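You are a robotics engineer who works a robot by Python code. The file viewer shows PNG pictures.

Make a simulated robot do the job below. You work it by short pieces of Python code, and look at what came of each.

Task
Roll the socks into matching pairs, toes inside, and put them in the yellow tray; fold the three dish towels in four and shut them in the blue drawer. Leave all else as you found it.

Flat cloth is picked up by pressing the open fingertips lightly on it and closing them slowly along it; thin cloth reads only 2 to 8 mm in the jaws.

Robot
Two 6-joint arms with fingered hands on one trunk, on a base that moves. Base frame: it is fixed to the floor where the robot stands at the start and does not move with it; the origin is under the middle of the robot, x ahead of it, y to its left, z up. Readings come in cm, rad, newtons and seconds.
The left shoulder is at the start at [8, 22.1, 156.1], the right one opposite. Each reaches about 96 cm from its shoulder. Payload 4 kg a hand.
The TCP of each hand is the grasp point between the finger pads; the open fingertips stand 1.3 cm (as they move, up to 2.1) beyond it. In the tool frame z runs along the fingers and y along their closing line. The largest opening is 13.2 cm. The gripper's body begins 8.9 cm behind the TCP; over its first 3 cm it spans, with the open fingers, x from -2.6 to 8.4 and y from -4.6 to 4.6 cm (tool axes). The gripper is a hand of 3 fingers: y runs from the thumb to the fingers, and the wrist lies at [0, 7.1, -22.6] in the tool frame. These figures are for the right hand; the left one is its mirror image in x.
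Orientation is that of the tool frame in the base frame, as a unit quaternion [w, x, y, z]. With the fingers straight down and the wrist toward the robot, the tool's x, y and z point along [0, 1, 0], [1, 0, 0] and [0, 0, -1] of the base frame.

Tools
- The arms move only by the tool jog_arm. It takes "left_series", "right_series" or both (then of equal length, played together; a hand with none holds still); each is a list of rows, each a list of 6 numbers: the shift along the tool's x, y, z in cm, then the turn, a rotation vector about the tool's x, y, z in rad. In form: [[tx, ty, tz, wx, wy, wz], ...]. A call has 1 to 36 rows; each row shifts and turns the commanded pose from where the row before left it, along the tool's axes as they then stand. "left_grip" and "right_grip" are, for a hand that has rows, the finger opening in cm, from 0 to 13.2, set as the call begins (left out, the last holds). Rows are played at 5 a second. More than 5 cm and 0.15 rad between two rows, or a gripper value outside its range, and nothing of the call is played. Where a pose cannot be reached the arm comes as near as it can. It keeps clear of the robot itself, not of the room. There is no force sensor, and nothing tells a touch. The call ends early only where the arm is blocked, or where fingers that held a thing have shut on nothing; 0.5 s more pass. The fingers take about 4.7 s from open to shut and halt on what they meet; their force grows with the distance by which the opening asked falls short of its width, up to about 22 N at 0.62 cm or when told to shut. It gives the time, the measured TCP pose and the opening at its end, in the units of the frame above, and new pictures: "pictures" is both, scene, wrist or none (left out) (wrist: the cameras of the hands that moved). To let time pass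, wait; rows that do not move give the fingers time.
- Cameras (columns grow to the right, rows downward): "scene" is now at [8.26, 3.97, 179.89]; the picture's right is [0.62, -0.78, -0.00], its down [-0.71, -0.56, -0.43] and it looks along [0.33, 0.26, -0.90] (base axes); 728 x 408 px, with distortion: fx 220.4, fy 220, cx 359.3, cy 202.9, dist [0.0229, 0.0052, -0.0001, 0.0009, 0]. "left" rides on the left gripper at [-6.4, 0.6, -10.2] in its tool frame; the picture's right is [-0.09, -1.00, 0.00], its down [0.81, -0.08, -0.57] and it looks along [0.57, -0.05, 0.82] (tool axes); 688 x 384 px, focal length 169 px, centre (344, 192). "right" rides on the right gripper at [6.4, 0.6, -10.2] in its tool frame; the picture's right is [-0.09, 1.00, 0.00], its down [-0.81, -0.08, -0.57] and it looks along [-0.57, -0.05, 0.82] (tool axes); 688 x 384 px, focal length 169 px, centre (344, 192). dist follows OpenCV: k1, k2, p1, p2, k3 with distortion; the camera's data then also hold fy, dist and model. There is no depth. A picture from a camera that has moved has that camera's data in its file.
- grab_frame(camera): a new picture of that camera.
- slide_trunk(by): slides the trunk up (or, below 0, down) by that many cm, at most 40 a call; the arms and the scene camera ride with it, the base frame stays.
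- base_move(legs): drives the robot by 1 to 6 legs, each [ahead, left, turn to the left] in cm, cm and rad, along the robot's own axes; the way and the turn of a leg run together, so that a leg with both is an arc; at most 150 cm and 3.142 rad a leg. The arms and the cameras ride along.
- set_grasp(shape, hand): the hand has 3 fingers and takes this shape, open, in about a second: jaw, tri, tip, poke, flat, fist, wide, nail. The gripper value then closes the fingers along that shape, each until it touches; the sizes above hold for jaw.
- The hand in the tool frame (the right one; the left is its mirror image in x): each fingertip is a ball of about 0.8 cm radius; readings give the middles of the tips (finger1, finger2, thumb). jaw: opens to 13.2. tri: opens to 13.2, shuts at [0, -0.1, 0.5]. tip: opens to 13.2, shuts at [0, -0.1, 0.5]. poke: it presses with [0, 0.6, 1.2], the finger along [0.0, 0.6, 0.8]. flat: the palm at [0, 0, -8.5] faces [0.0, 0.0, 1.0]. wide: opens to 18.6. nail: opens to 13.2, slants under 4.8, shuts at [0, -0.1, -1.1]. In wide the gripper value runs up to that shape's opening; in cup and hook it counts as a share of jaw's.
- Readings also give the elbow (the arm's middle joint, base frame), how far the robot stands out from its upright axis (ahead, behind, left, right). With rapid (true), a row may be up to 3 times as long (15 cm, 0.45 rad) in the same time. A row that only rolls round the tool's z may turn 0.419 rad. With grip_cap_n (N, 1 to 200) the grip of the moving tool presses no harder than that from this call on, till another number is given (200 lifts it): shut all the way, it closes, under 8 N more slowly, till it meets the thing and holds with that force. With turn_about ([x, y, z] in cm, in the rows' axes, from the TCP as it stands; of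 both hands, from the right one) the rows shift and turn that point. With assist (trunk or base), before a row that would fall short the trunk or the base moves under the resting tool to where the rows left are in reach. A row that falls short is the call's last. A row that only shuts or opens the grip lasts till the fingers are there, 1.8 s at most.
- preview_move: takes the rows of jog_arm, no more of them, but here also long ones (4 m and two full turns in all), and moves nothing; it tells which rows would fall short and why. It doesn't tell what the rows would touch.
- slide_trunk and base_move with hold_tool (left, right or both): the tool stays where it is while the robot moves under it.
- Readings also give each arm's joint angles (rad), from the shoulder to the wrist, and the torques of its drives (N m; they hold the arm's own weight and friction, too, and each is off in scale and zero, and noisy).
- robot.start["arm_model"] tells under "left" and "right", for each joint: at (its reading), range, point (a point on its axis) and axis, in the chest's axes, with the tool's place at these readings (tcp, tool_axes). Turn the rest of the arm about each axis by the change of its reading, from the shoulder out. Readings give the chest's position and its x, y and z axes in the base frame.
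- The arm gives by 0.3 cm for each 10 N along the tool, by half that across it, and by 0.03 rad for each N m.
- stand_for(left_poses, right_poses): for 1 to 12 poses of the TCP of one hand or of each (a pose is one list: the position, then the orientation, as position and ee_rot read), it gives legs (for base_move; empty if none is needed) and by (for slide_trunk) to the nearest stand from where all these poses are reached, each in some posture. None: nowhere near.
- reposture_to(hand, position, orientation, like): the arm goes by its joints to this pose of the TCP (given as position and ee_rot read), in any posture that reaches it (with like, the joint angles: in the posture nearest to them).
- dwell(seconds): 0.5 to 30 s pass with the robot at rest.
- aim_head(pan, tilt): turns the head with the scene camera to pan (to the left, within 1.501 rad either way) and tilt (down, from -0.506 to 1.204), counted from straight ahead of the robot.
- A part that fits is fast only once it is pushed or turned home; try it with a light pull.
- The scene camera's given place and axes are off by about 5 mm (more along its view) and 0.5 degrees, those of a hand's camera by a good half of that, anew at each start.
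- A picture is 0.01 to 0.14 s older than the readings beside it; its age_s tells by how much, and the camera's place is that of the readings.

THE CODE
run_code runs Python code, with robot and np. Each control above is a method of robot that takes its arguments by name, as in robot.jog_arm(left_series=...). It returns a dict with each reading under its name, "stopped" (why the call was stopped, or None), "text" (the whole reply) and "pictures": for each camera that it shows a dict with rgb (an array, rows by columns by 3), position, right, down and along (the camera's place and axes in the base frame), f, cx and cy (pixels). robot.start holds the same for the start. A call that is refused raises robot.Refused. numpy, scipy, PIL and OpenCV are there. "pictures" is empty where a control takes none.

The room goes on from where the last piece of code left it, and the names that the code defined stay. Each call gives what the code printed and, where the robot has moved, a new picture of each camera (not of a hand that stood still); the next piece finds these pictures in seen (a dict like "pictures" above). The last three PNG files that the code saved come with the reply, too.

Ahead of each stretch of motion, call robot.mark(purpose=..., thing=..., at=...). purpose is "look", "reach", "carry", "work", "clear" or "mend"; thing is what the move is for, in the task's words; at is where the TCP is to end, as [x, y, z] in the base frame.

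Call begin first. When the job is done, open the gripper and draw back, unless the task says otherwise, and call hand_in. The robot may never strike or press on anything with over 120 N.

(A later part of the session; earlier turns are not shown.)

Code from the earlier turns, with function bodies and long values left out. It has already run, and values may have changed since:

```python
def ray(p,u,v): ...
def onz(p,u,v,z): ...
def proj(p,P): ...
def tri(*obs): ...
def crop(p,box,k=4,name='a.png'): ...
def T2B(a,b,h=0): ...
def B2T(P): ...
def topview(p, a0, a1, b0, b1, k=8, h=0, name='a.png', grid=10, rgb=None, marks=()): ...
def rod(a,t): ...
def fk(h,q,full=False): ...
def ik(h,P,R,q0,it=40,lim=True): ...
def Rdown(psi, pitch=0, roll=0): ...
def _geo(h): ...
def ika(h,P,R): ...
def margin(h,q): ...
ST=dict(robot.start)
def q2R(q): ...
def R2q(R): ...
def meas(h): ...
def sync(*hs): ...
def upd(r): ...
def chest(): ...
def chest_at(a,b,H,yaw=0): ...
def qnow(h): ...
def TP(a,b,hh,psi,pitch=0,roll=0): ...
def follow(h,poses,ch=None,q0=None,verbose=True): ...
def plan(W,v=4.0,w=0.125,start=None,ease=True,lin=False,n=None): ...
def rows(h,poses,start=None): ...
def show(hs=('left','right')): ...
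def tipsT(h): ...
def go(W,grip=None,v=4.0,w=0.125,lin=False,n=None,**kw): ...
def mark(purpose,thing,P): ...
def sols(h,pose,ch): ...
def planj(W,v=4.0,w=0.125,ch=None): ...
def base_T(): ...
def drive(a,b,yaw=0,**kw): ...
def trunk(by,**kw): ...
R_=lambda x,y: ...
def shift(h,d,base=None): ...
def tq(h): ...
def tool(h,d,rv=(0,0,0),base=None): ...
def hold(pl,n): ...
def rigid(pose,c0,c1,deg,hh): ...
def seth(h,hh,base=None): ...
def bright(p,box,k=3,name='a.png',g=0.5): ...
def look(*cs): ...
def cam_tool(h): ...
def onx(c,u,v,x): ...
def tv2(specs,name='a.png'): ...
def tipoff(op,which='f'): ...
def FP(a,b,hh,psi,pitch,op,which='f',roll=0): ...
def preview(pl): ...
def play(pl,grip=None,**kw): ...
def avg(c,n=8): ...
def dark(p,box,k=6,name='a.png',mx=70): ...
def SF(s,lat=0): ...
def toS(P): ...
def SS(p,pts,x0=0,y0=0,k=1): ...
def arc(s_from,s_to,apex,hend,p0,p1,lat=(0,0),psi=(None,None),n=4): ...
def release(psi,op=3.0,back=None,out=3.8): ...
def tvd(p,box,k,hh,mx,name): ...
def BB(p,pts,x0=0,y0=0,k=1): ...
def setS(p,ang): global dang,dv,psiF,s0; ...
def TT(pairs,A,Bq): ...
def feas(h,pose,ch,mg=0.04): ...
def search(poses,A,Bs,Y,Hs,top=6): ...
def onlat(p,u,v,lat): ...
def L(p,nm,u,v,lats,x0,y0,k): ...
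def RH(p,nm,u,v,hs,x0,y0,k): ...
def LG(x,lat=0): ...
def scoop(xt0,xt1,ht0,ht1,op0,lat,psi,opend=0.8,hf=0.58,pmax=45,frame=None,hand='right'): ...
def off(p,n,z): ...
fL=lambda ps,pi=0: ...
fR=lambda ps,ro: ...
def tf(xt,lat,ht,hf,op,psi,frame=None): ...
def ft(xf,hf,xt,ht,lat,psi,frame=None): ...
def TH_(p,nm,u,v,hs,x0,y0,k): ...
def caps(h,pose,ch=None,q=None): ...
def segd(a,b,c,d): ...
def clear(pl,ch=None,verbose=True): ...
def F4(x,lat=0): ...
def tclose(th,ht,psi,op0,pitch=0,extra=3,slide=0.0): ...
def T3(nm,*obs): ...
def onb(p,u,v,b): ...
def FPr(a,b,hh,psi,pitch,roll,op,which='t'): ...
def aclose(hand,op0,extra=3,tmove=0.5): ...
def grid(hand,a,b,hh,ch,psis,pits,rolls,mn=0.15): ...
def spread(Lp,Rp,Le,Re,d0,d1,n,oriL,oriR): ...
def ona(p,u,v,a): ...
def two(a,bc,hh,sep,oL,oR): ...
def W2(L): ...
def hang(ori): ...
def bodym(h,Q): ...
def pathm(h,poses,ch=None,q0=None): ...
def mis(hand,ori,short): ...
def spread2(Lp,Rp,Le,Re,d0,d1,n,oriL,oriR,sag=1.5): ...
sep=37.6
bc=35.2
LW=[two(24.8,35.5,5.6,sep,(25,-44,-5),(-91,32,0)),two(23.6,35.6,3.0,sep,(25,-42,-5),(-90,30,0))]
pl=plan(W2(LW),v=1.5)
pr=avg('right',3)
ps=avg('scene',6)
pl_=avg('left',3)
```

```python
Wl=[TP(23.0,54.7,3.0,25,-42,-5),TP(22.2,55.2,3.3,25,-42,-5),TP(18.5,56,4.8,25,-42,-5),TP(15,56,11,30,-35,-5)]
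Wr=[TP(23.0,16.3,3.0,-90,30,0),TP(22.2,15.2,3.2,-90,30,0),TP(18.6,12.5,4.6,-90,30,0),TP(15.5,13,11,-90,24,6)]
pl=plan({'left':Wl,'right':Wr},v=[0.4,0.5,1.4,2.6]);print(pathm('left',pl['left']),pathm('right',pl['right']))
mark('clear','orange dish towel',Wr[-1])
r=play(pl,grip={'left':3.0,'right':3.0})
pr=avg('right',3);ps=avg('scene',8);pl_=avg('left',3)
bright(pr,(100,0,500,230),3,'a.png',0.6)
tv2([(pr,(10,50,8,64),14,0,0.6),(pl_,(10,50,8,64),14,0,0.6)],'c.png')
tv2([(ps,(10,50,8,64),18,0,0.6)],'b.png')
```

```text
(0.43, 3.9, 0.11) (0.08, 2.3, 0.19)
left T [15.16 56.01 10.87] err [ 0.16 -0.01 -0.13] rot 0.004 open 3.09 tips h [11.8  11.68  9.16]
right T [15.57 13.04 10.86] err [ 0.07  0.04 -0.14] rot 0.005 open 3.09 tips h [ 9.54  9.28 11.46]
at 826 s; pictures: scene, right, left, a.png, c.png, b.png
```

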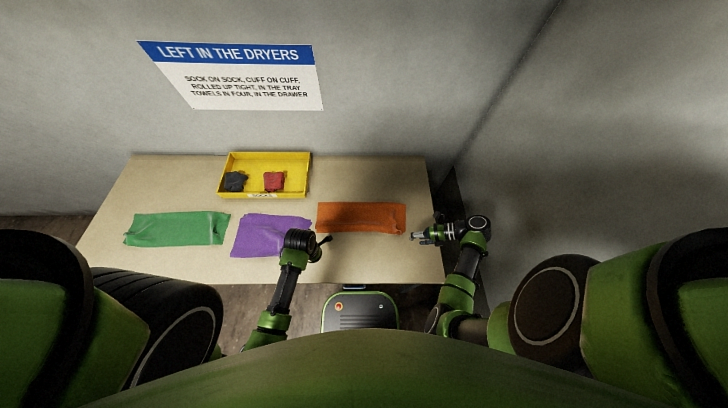

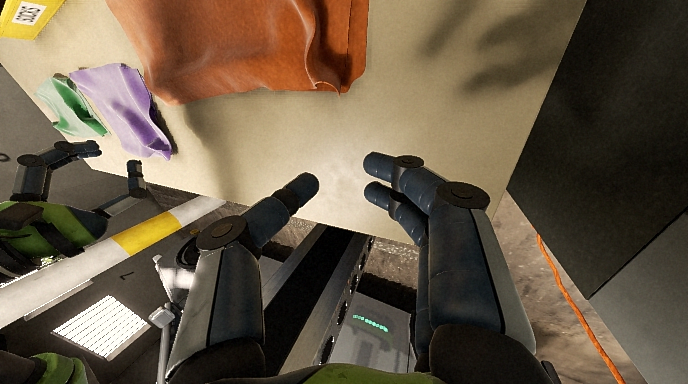

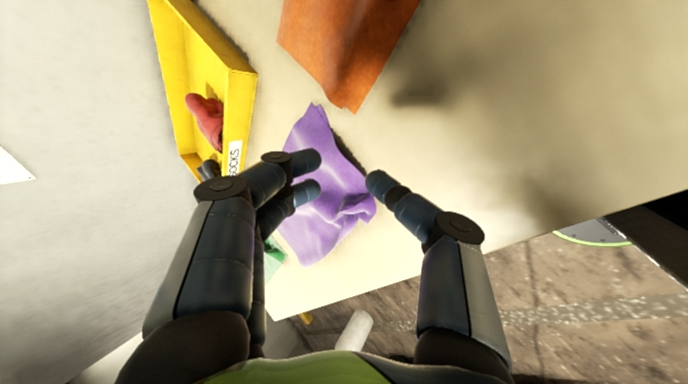

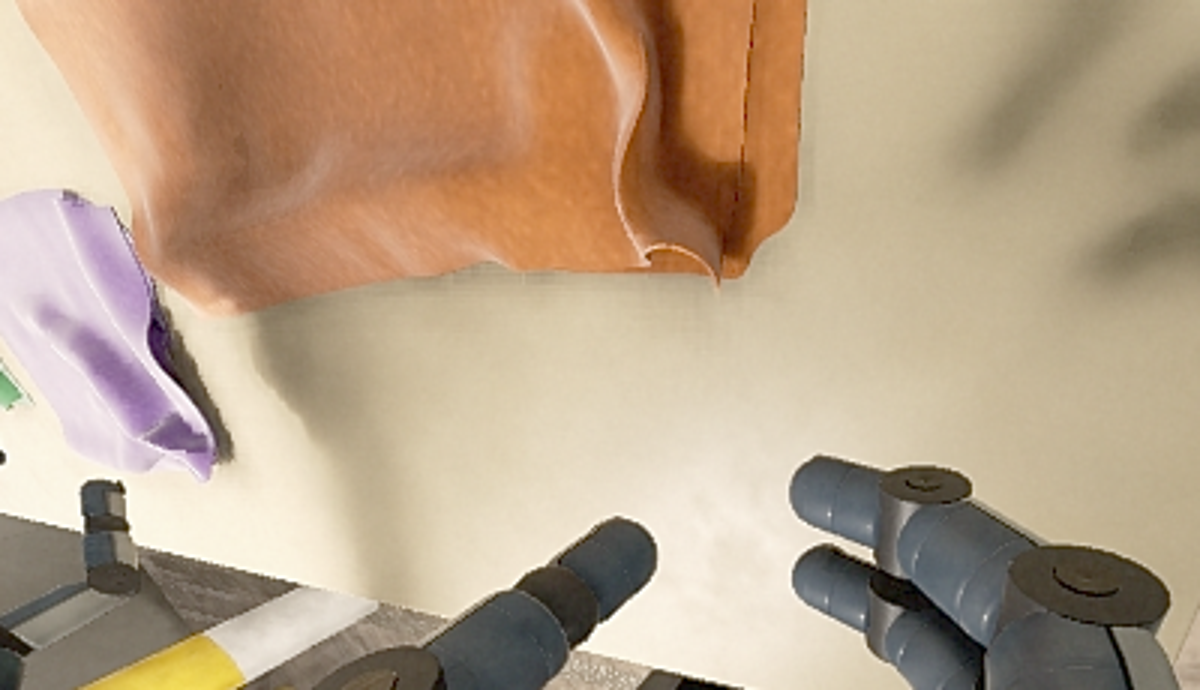

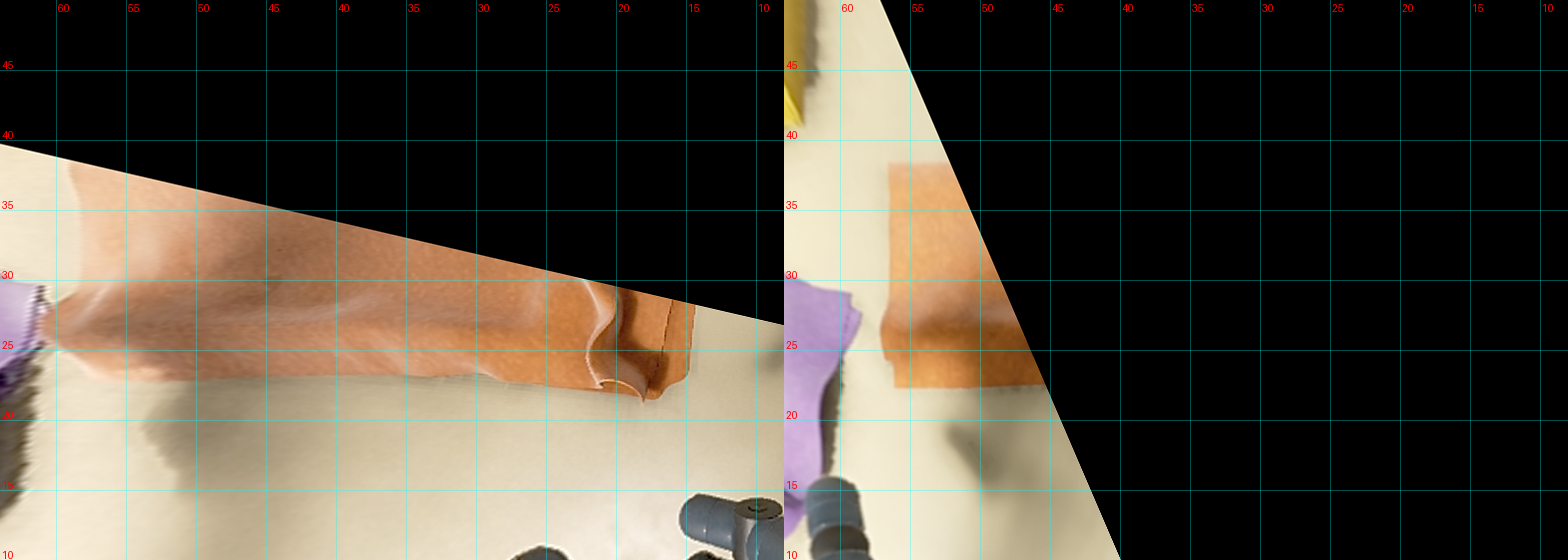

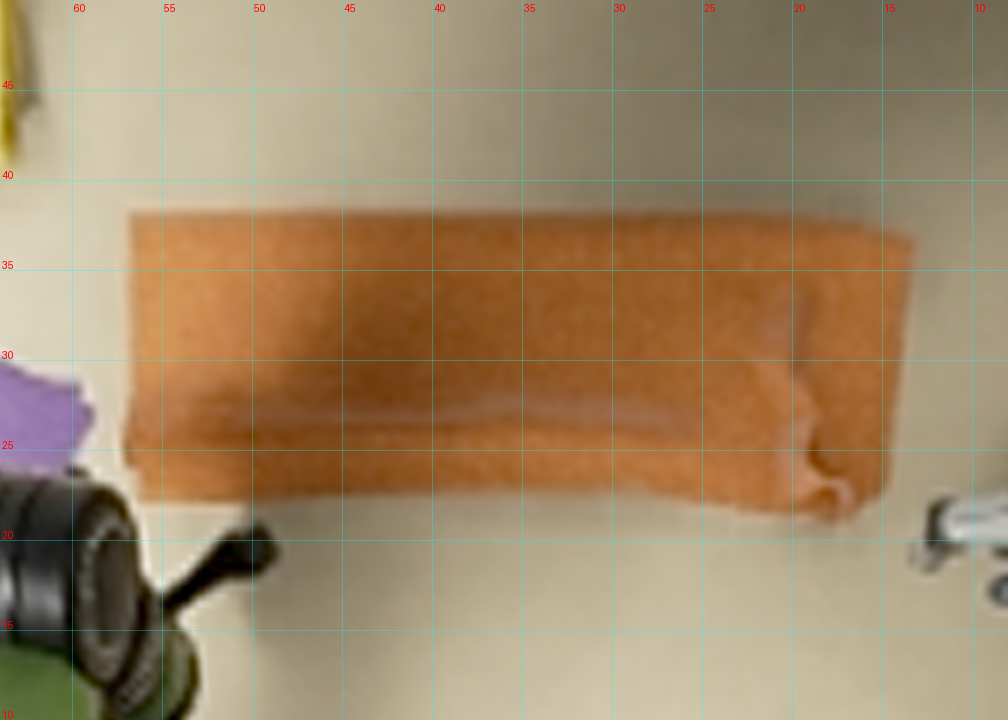

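```python
bright(pr,(0,100,400,384),3,'a.png',0.6);bright(pl_,(230,200,688,384),3,'c.png',0.7)
print('pole foot (left cam)',B2T(onz(pl_,362,315,0)))
print('pole foot (right cam)',B2T(onz(pr,225,203,0)))
for u,v in [(540,236),(620,380),(580,300)]: print('cable',B2T(onz(pr,u,v,0.5)))
print(ST['stands out'])
```

```text
pole foot (left cam) [-74.87 244.42 -82.5 ]
pole foot (right cam) [-86.18 239.96 -82.5 ]
cable [-53.3 -53.8 -82. ]
cable [-157.94 -128.05  -82.  ]
cable [-93.58 -84.45 -82.  ]
[45.0, 29.0, 30.0, 44.0]
at 826 s; pictures: a.png, c.png
```

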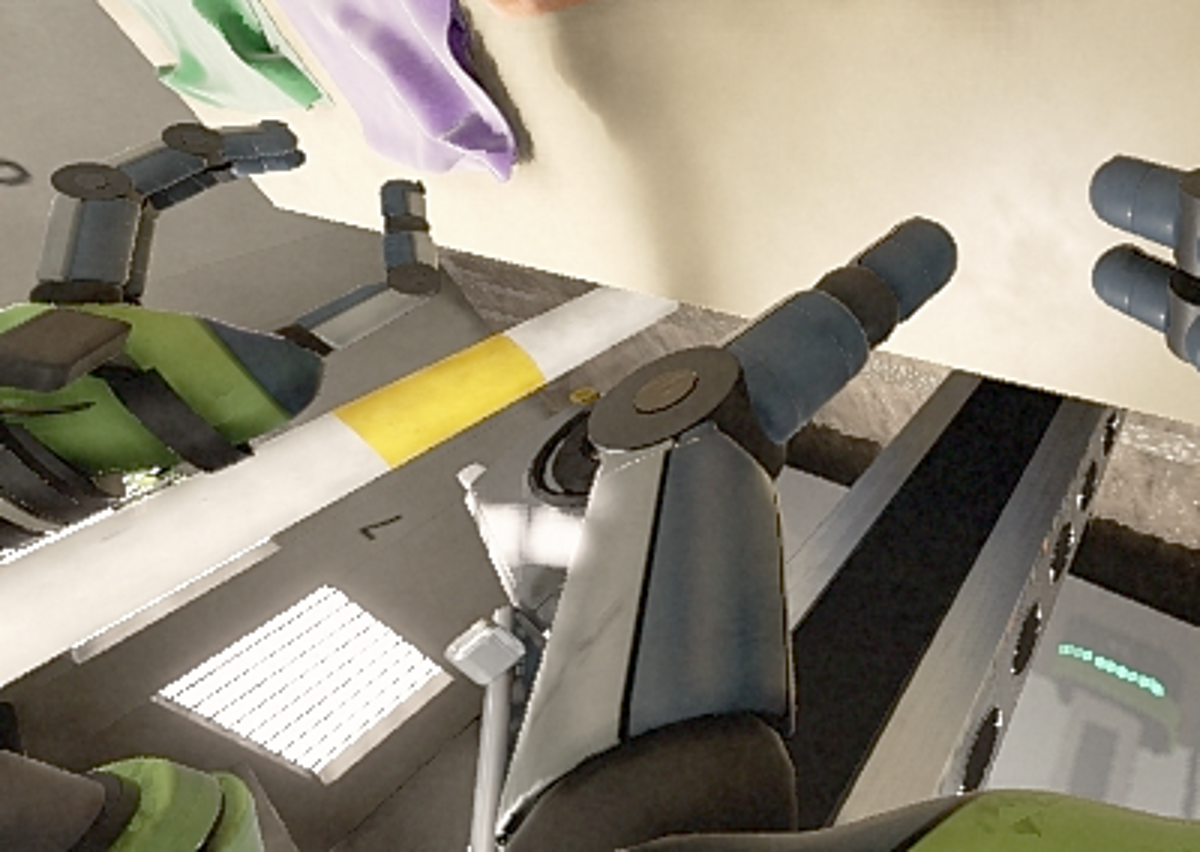

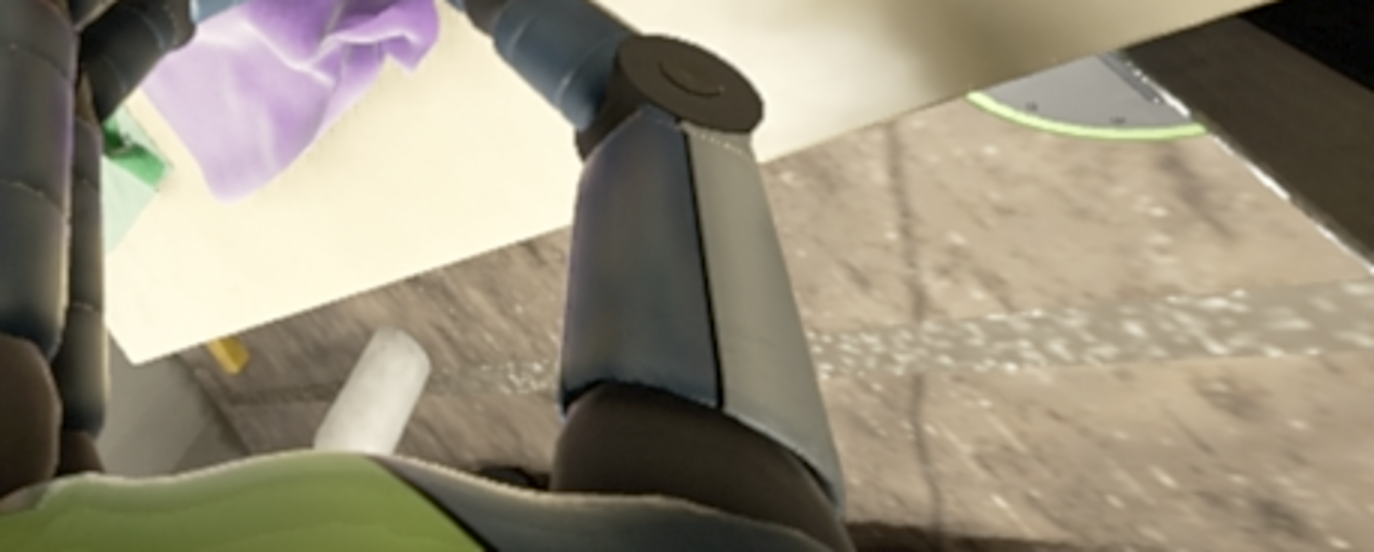

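```python
best=[]
for ba in (-62,-68,-74):
  for bb in (28,36):
    for H in (126,132,138,144):
        ch=chest_at(ba,bb,H)
        for ori in [(0,-75,0),(0,-65,0),(0,-85,0)]:
            m=[float(feas('left',TP(a,38.5,-11.5,*ori),ch)) for a in (0,-15,-30)]
            best.append((round(min(m),2),ba,bb,H,ori,np.round(m,2)))
best.sort(key=lambda x:-x[0])
for x in best[:10]:print(x)
```

```text
(0.6, -62, 28, 138, (0, -65, 0), array([0.6 , 0.62, 0.6 ]))
(0.59, -62, 36, 132, (0, -65, 0), array([0.81, 0.59, 0.63]))
(0.58, -74, 36, 126, (0, -65, 0), array([0.62, 0.58, 0.65]))
(0.56, -68, 28, 126, (0, -75, 0), array([0.69, 0.57, 0.56]))
(0.53, -62, 28, 132, (0, -65, 0), array([0.65, 0.71, 0.53]))
(0.53, -62, 36, 126, (0, -65, 0), array([0.77, 0.65, 0.53]))
(0.52, -62, 36, 126, (0, -75, 0), array([0.64, 0.76, 0.52]))
(0.52, -62, 36, 132, (0, -75, 0), array([0.59, 0.67, 0.52]))
(0.51, -62, 28, 132, (0, -75, 0), array([0.51, 0.58, 0.54]))
(0.5, -68, 28, 132, (0, -75, 0), array([0.5 , 0.51, 0.61]))
at 826 s; pictures: none, as the robot has not moved
```

```python
mark('reach','blue drawer',TP(-1,38.5,-11.5,0,-70,0))
r=drive(-62,36.2,0);p1=avg('scene',6)
trunk(-24);show()
ps=avg('scene',8);pl_=avg('left',4);pr=avg('right',4)
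bright(ps,(250,120,490,240),6,'a.png',0.7);bright(p1,(250,130,490,250),5,'b.png',0.7)
```

```text
base [-62.12  36.17   0.01]
chest [-5.78, 31.75, 132.07]
left T [-25.11  56.24 -13.01] err [0. 0. 0.] rot 0.000 open 3.09 tips h [-12.08 -12.2  -14.72]
right T [-24.31  13.18 -13.01] err [0. 0. 0.] rot 0.000 open 3.09 tips h [-14.32 -14.59 -12.41]
at 832 s; pictures: scene, right, left, a.png, b.png
```

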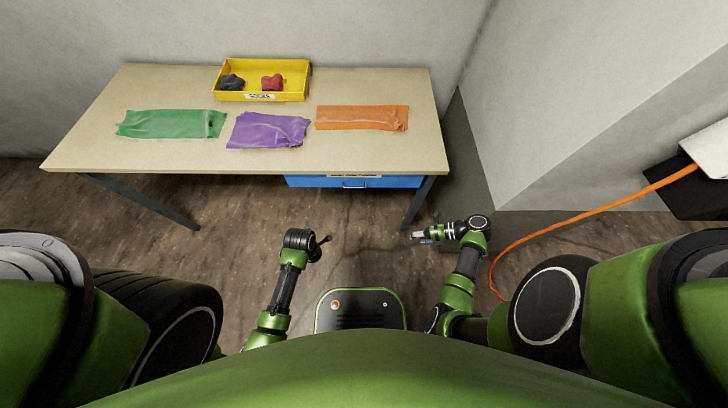

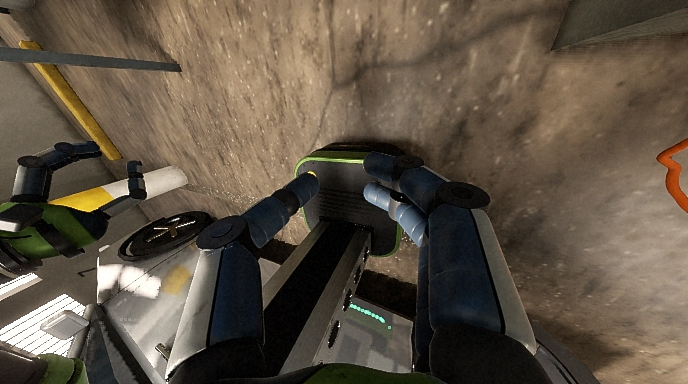

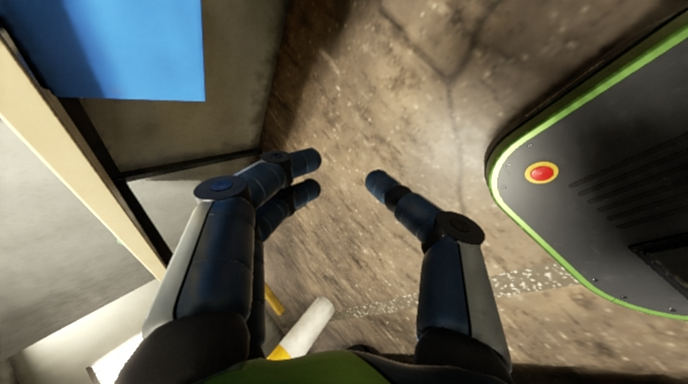

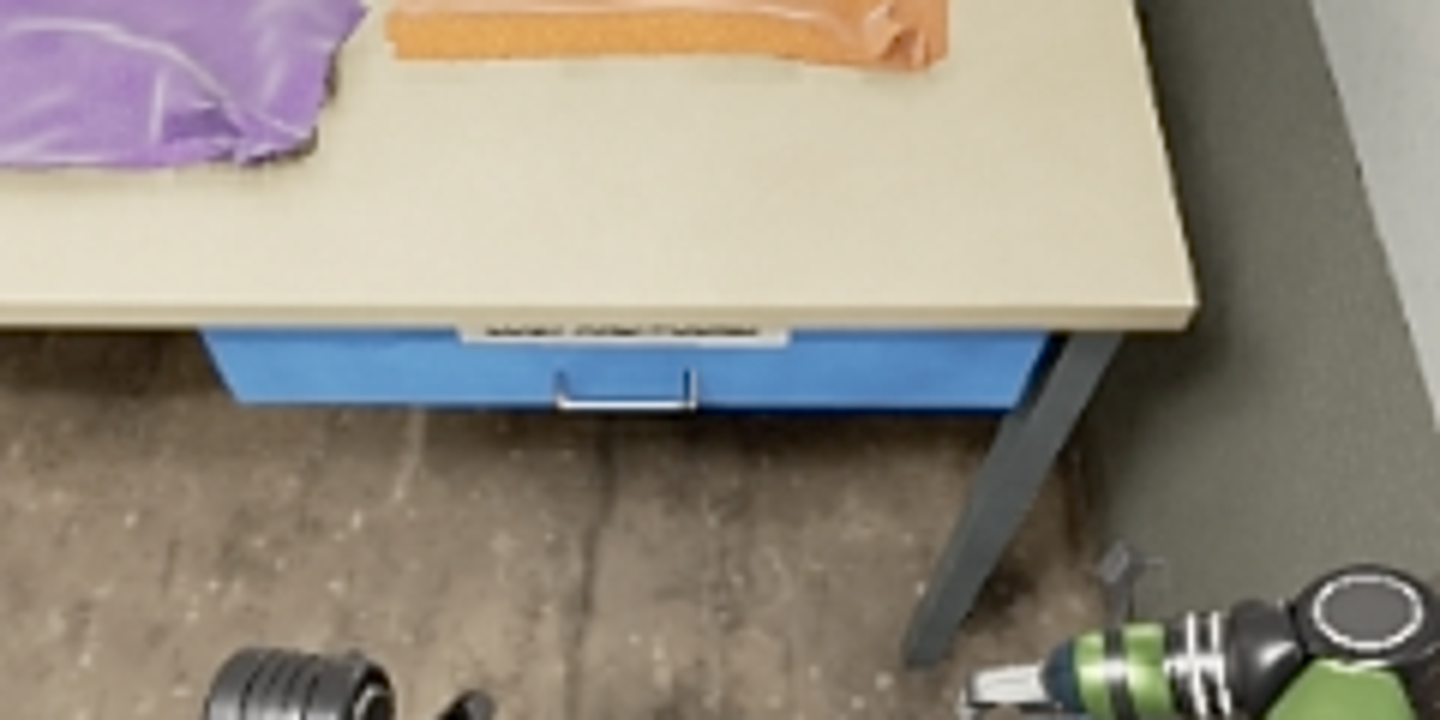

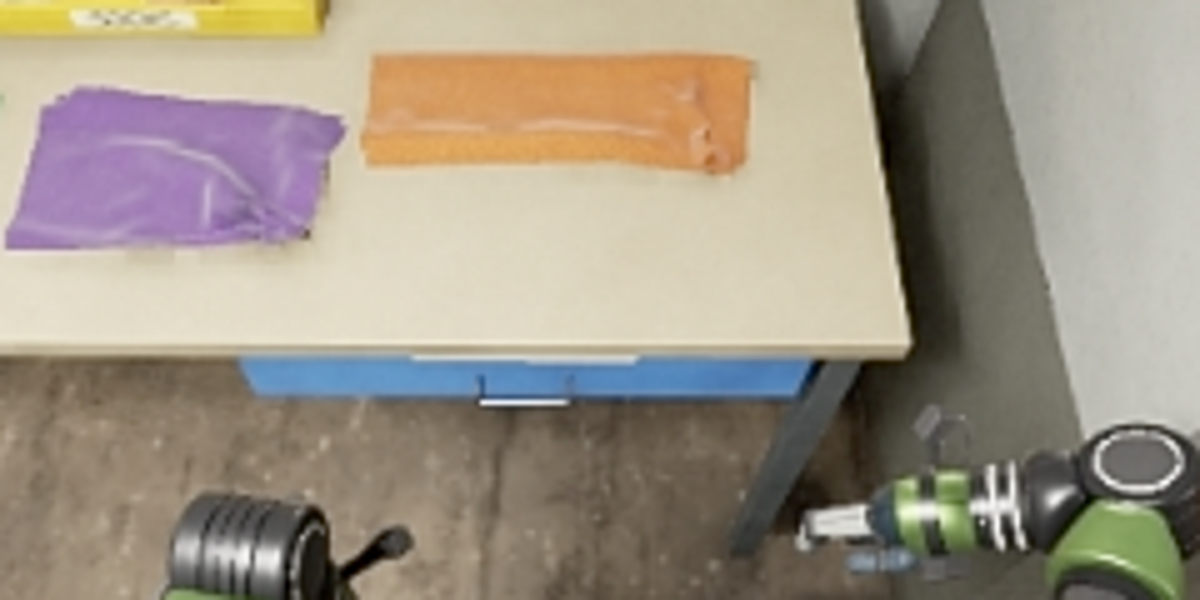

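```python
def z1(u,v): return (ps,250+u/6,120+v/6)
def z2(u,v): return (p1,250+u/5,130+v/5)
hL=T3('bar L',z1(560,404),z2(481,402));hR=T3('bar R',z1(696,405),z2(569,402))
T3('post L',z1(561,372),z2(481,377));T3('front bottom L',z1(238,403),z2(256,395),(pl_,204.5,101));T3('front bottom R',z1(1010,408),z2(797,397));T3('table corner',z1(1196,305),z2(910,345));T3('table corner low',z1(1187,330),z2(905,358))
print(ona(pl_,57,97,4))
Wl=[TP(-19,48,-10,14,-52,-2),TP(-10,38.8,-9.0,0,-70,0)]
Wr=[TP(-23,11,0,-90,24,12),TP(-17,9,13,-90,32,16)]
pl=plan({'left':Wl,'right':Wr},v=3.0);print(pathm('left',pl['left']),pathm('right',pl['right']));clear(pl)
print(min(B2T(P+R@np.array([0,7.1,-22.6]))[1] for P,R in pl['right']))
```

```text
bar L [ -1.4  43.5 -11.3] [0.01 0.01]
bar R [ -1.3  33.7 -11.5] [0.28 0.28]
post L [  2.4  43.7 -12.9] [0.01 0.01]
front bottom L [  2.1  69.5 -16.8] [0.15 0.2  0.34]
front bottom R [  3.7   7.  -20.4] [0.22 0.22]
table corner [ 0.3 -0.2 -0.8] [0.01 0.01]
table corner low [ 0.3 -0.6 -3.8] [0.06 0.06]
[ 4.  70.5 -3.7]
(0.45, 4.1, 0.09) (-0.09, 1.9, 0.09)
clearance (np.float64(24.2), 10, 'fore', 'upper')
-8.533380131337275
at 832 s; pictures: none, as the robot has not moved
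```

```python
res=[]
for E in [(-12,13,10,-90,30,30),(-12,13,10,-85,25,35),(-10,14,10,-80,30,30),(-10,13,9,-90,20,30)]:
    Wr=[TP(-21,13,-1,-88,26,18),TP(*E)]
    pl=plan({'left':Wl,'right':Wr},v=3.0);m=pathm('right',pl['right']);print(E,m);res.append((m[0],E))
E=max(res)[1]
pl=plan({'left':Wl,'right':[TP(-21,13,-1,-88,26,18),TP(*E)]},v=3.0);clear(pl)
r=play(pl,grip={'left':4.5})
pl_=avg('left',5);pr=avg('right',4);ps=avg('scene',4)
bright(pl_,(150,0,550,300),3,'a.png',0.7);bright(pr,(0,0,688,384),2,'c.png',0.7)
```

```text
(-12, 13, 10, -90, 30, 30) (0.04, 1.7, 0.09)
(-12, 13, 10, -85, 25, 35) (0.04, 1.7, 0.09)
(-10, 14, 10, -80, 30, 30) (0.04, 1.7, 0.09)
(-10, 13, 9, -90, 20, 30) (0.04, 1.7, 0.09)
clearance (np.float64(21.3), 7, 'cam', 'fing')
left T [-9.92 38.75 -9.13] err [ 0.07 -0.06 -0.13] rot 0.002 open 4.47 tips h [ -6.5   -6.49 -12.33]
right T [-9.91 13.97  9.9 ] err [ 0.09 -0.04 -0.1 ] rot 0.004 open 3.09 tips h [ 8.85  7.83 10.81]
at 836 s; pictures: scene, right, left, a.png, c.png
```

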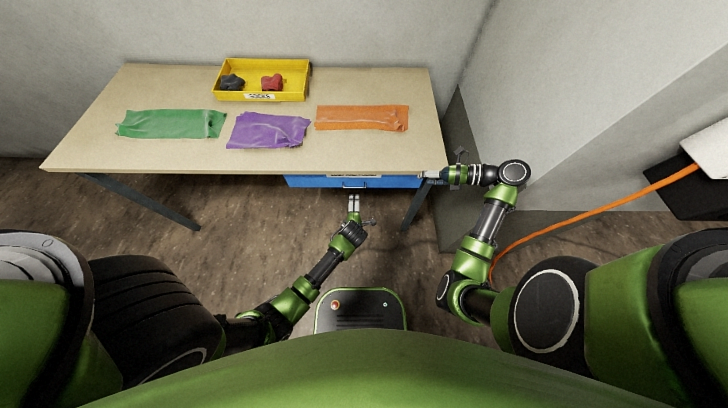

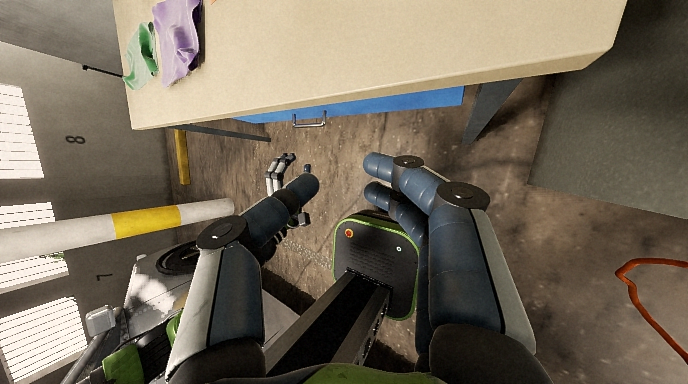

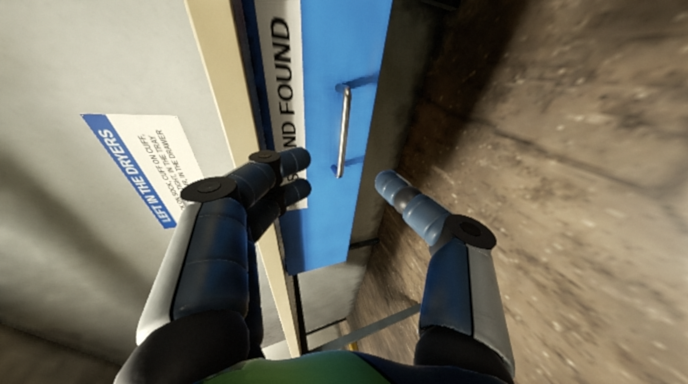

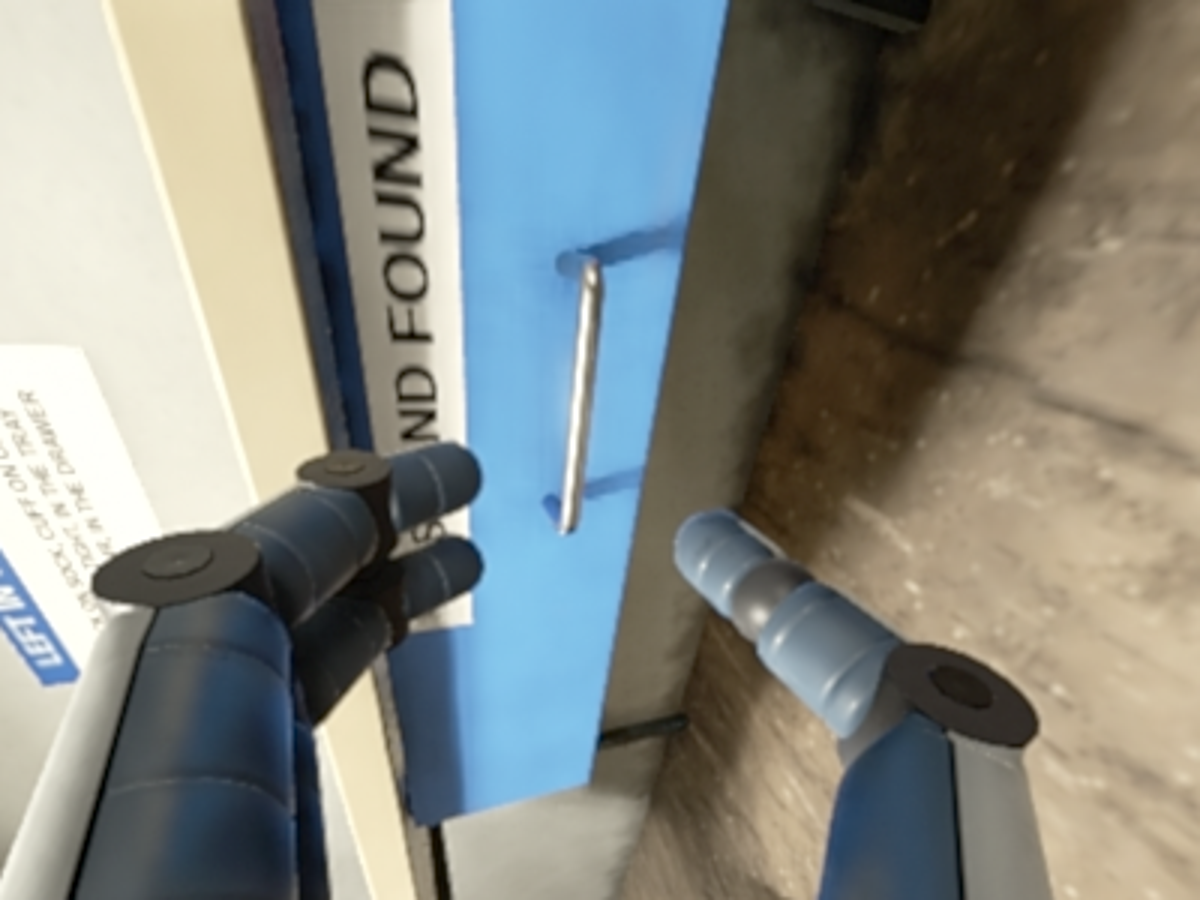

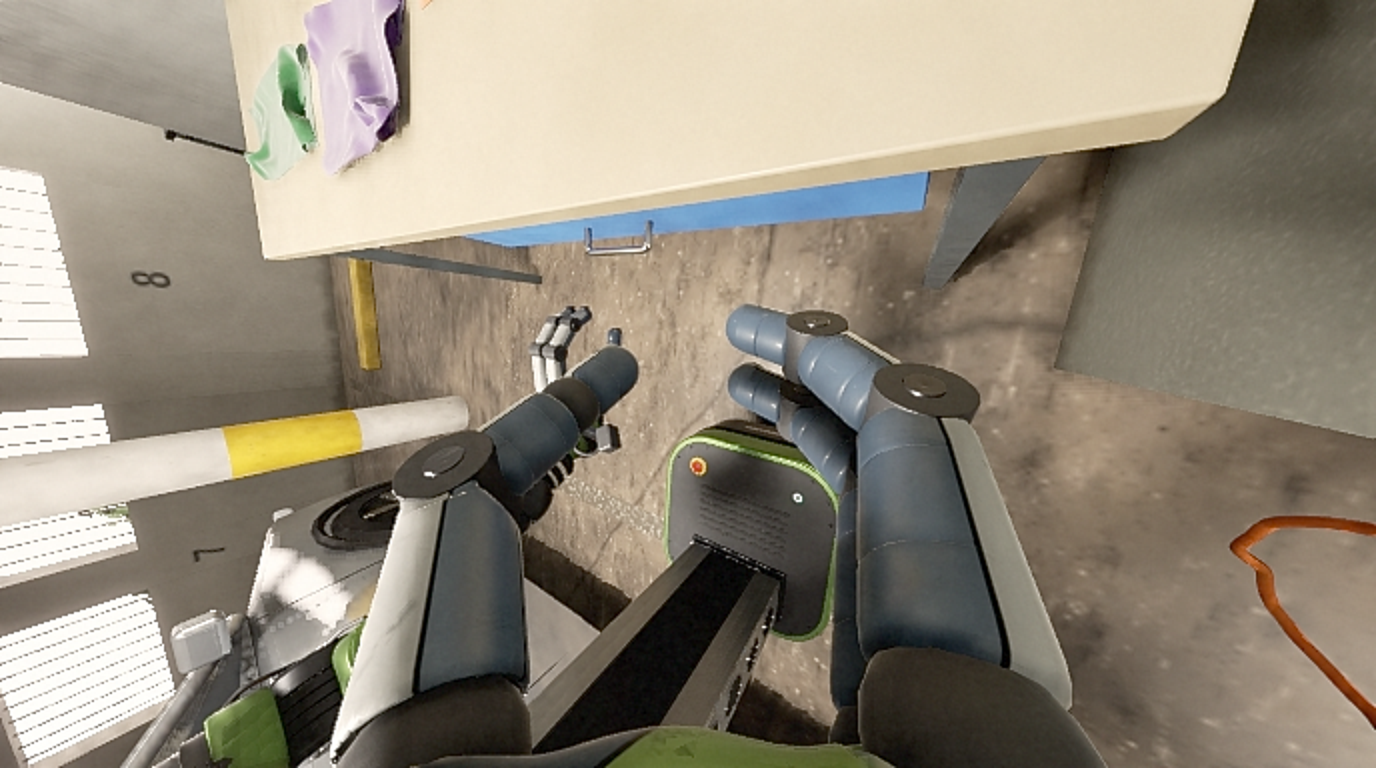

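```python
def zl(u,v): return (pl_,150+u/3,v/3)
hL=T3('bar L',zl(567,528),(pr,294,126));hR=T3('bar R',zl(590,270),(pr,324.5,124.3))
T3('post R base',zl(570,263),(pr,325,110.5));T3('post L base',zl(552,502),(pr,293.7,114))
print(T3('front bottom L',zl(588,783),(pr,255,123.5)),ona(pl_,150+415/3,826/3,2.8))
hc=(hL+hR)/2
W=[TP(hc[0]-3,hc[1],hc[2]+0.7,0,-74,0),TP(hc[0]+1.1,hc[1],hc[2]-0.3,0,-76,0)]
pl=plan({'left':W},v=[2,1.2]);print(pathm('left',pl['left']))
r=play(pl);print(tipsT('left'))
pl_=avg('left',3);pr=avg('right',3)
bright(pl_,(200,40,500,300),4,'a.png',0.7);bright(pr,(240,70,400,200),6,'c.png',0.7)
```

```text
bar L [ -0.2  44.2 -12.3] [0.31 0.31]
bar R [ -0.4  33.9 -12.2] [0.3 0.3]
post R base [  2.6  34.  -12.4] [0.4 0.4]
post L base [  2.8  44.4 -12.4] [0.38 0.38]
front bottom L [  3.   71.4 -17.6] [0.16 0.16]
[  3.01  71.41 -17.58] [ 2.8 70.1 -3.7]
(0.95, 2.8, 0.07)
left T [  0.49  38.97 -12.57] err [-0.3   0.   -0.03] rot 0.008 open 4.55 tips h [ -9.84  -9.86 -15.82]
[[  1.65  37.79  -9.84]
 [  1.54  40.21  -9.86]
 [  0.16  38.96 -15.82]]
at 838 s; pictures: scene, left, a.png, c.png
```

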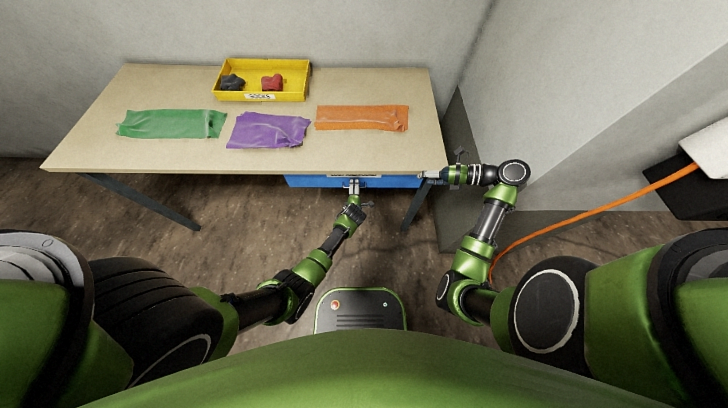

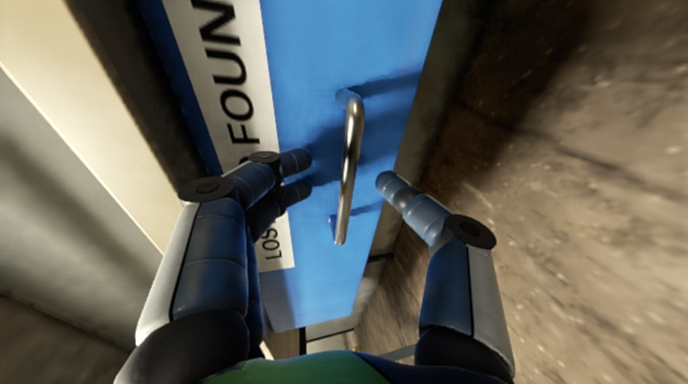

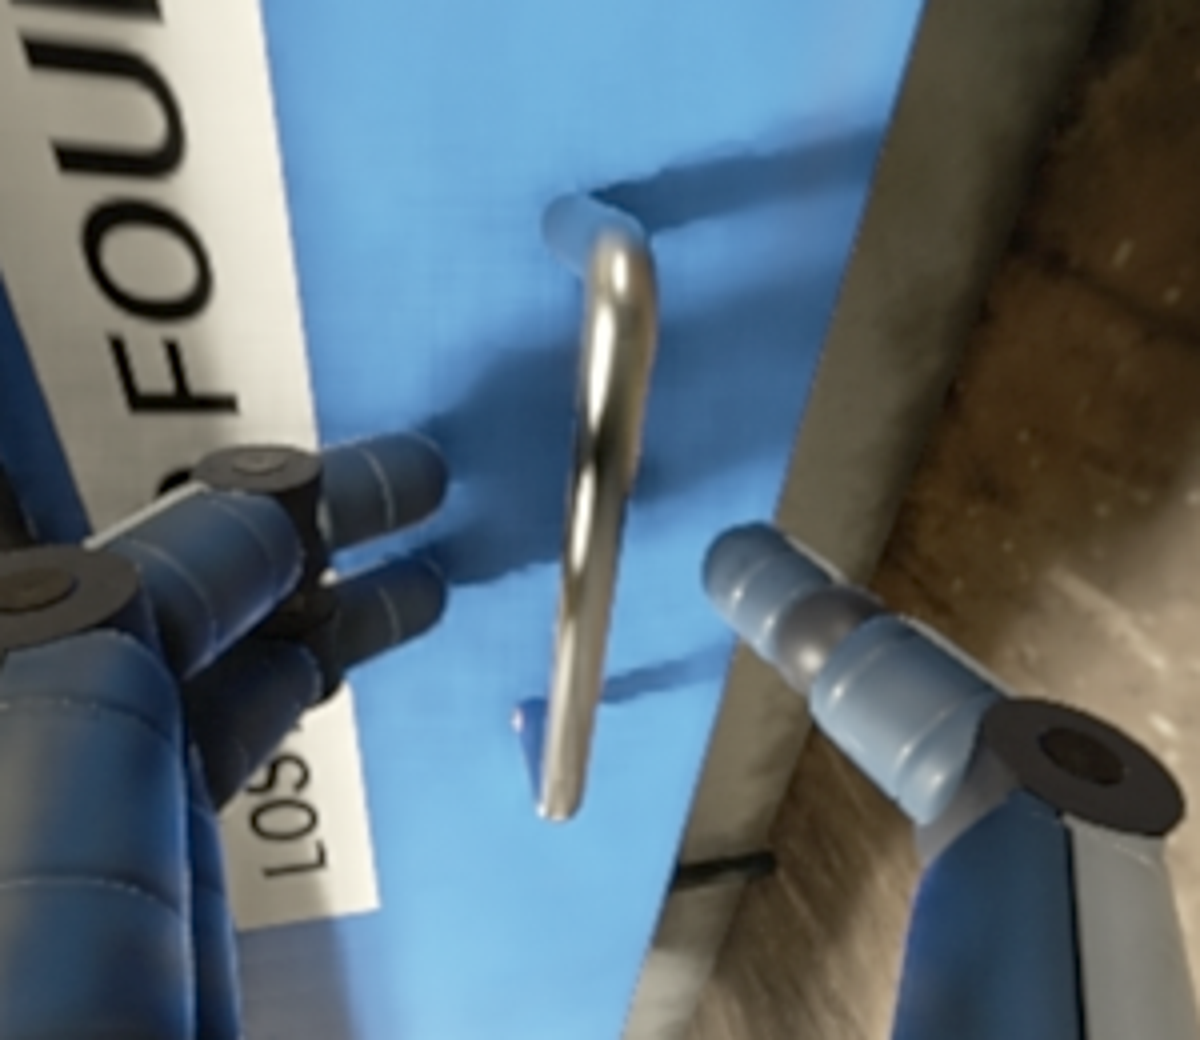

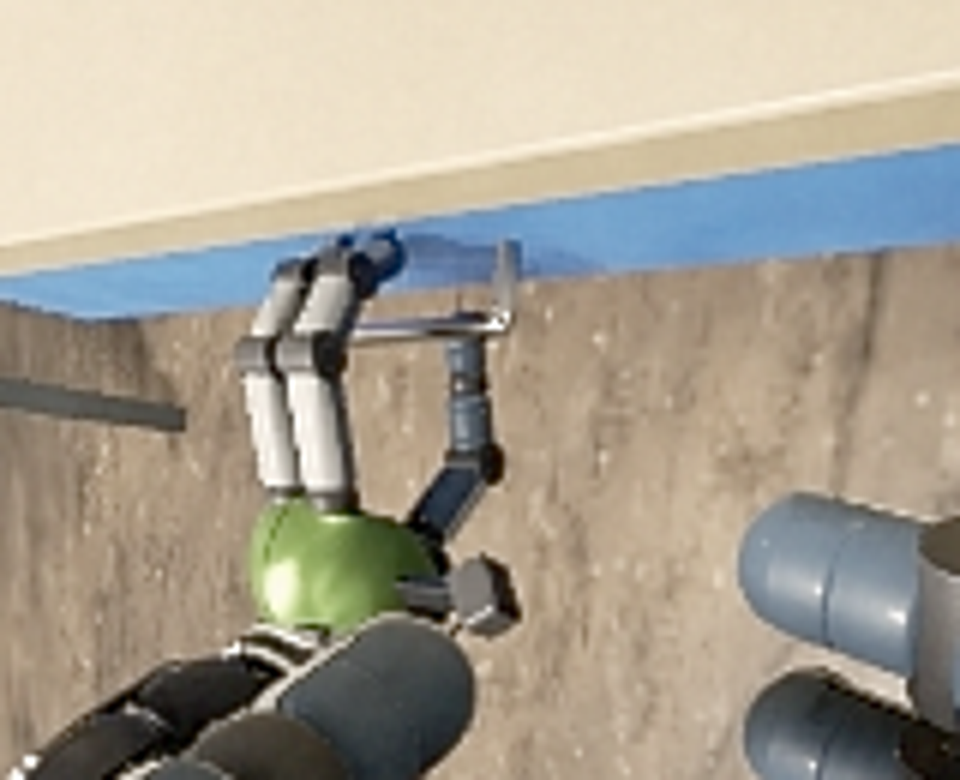

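```python
oD=(0,-76,0)
G=TP(0.45,hc[1],-12.55,*oD)
mark('work','blue drawer',TP(-30,hc[1],-12.55,*oD))
r=play(hold({'left':[G]},10),grip={'left':0},grip_cap_n=200);print(tipsT('left'))
p0=avg('left',2);bright(p0,(200,40,500,300),3,'b.png',0.7)
r=go({'left':[TP(-2,hc[1],-12.55,*oD),TP(-10,hc[1],-12.55,*oD)]},v=[0.7,1.6],lin=True)
pl_=avg('left',3);pr=avg('right',3)
bright(pl_,(200,40,500,300),3,'a.png',0.7);bright(pr,(180,60,520,240),4,'c.png',0.7)
```

```text
left T [  0.64  38.97 -12.82] err [ 0.18 -0.06 -0.27] rot 0.003 open 0.0 tips h [-12.82 -12.8  -13.17]
[[  0.95  37.75 -12.82]
 [  0.92  40.16 -12.8 ]
 [  0.69  39.01 -13.17]]
left T [ -9.21  38.97 -12.75] err [ 0.78 -0.13 -0.2 ] rot 0.002 open 0.0 tips h [-12.75 -12.74 -13.25]
at 843 s; pictures: scene, left, b.png, a.png, c.png
```

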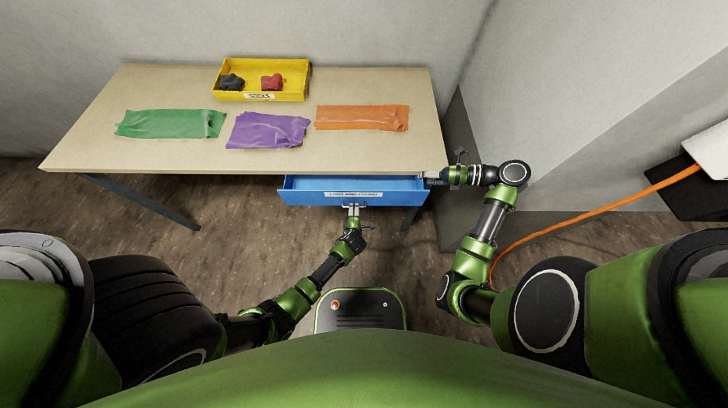

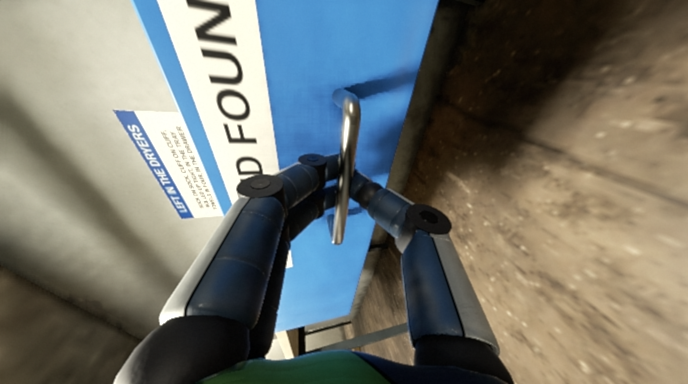

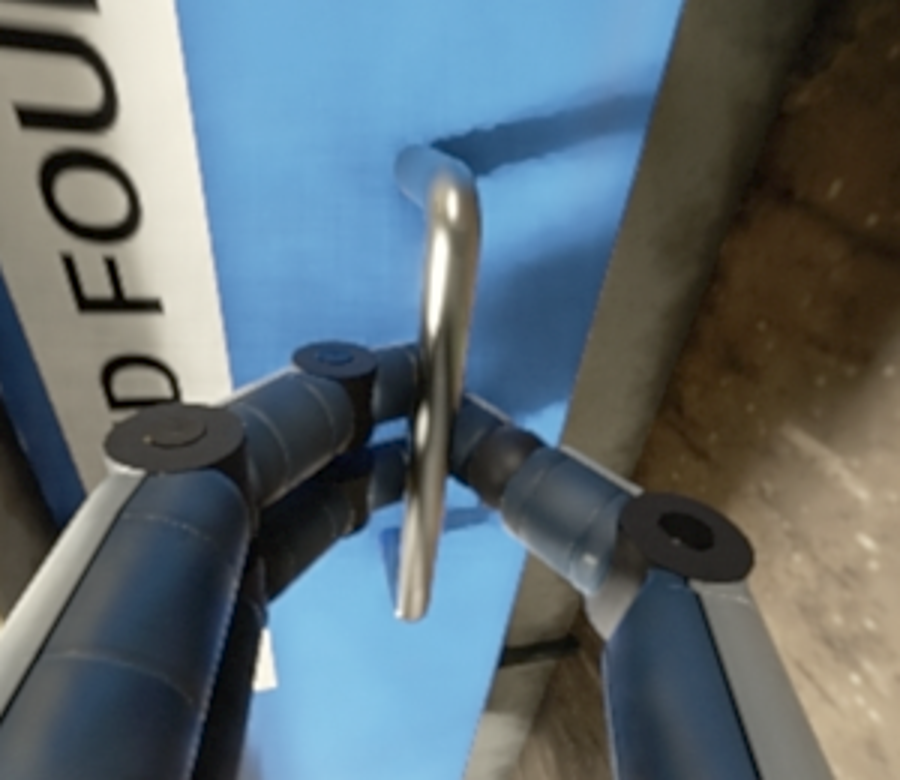

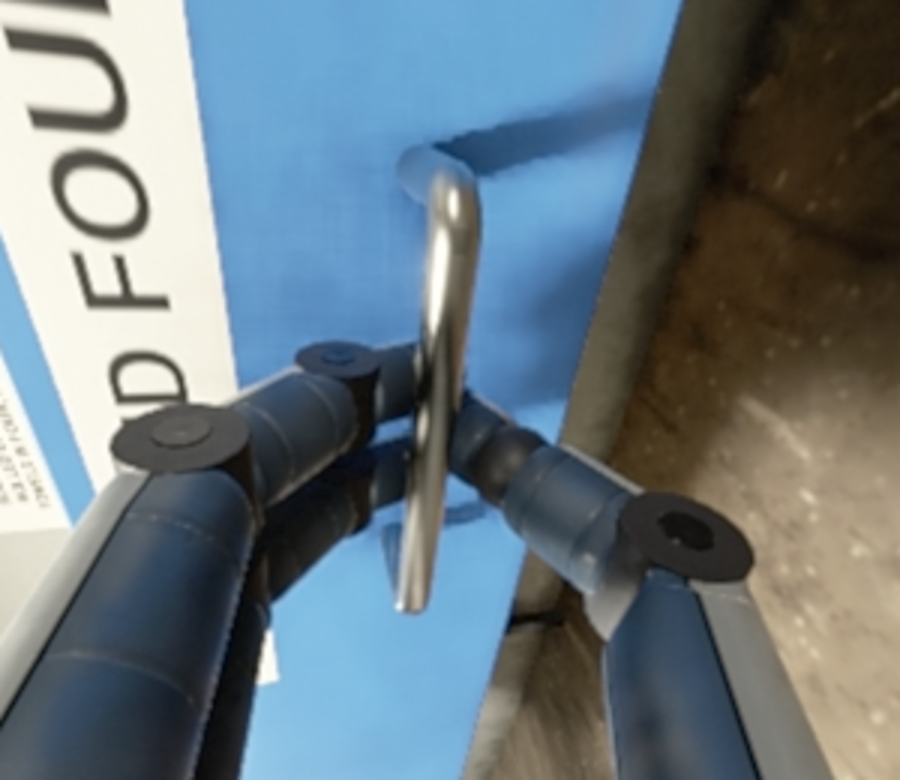

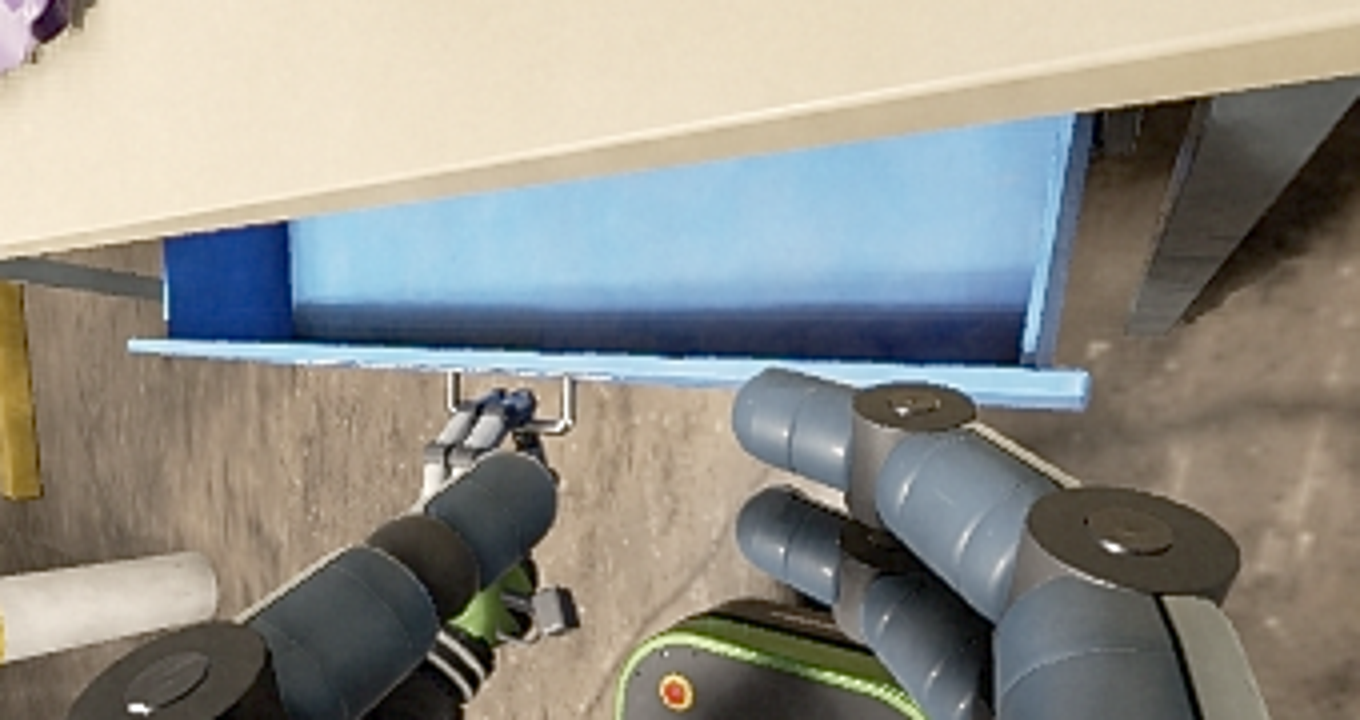

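```python
r=go({'left':[TP(-25,hc[1]-0.3,-12.6,*oD)]},v=2.0,lin=True)
pl_=avg('left',3);pr=avg('right',4);ps=avg('scene',6)
bright(ps,(250,150,470,270),6,'a.png',0.7);bright(pr,(100,40,600,300),3,'c.png',0.7)
```

```text
left T [-24.29  38.92 -12.82] err [ 0.73  0.13 -0.22] rot 0.004 open 0.0 tips h [-12.82 -12.66 -13.32]
at 846 s; pictures: scene, left, a.png, c.png
```

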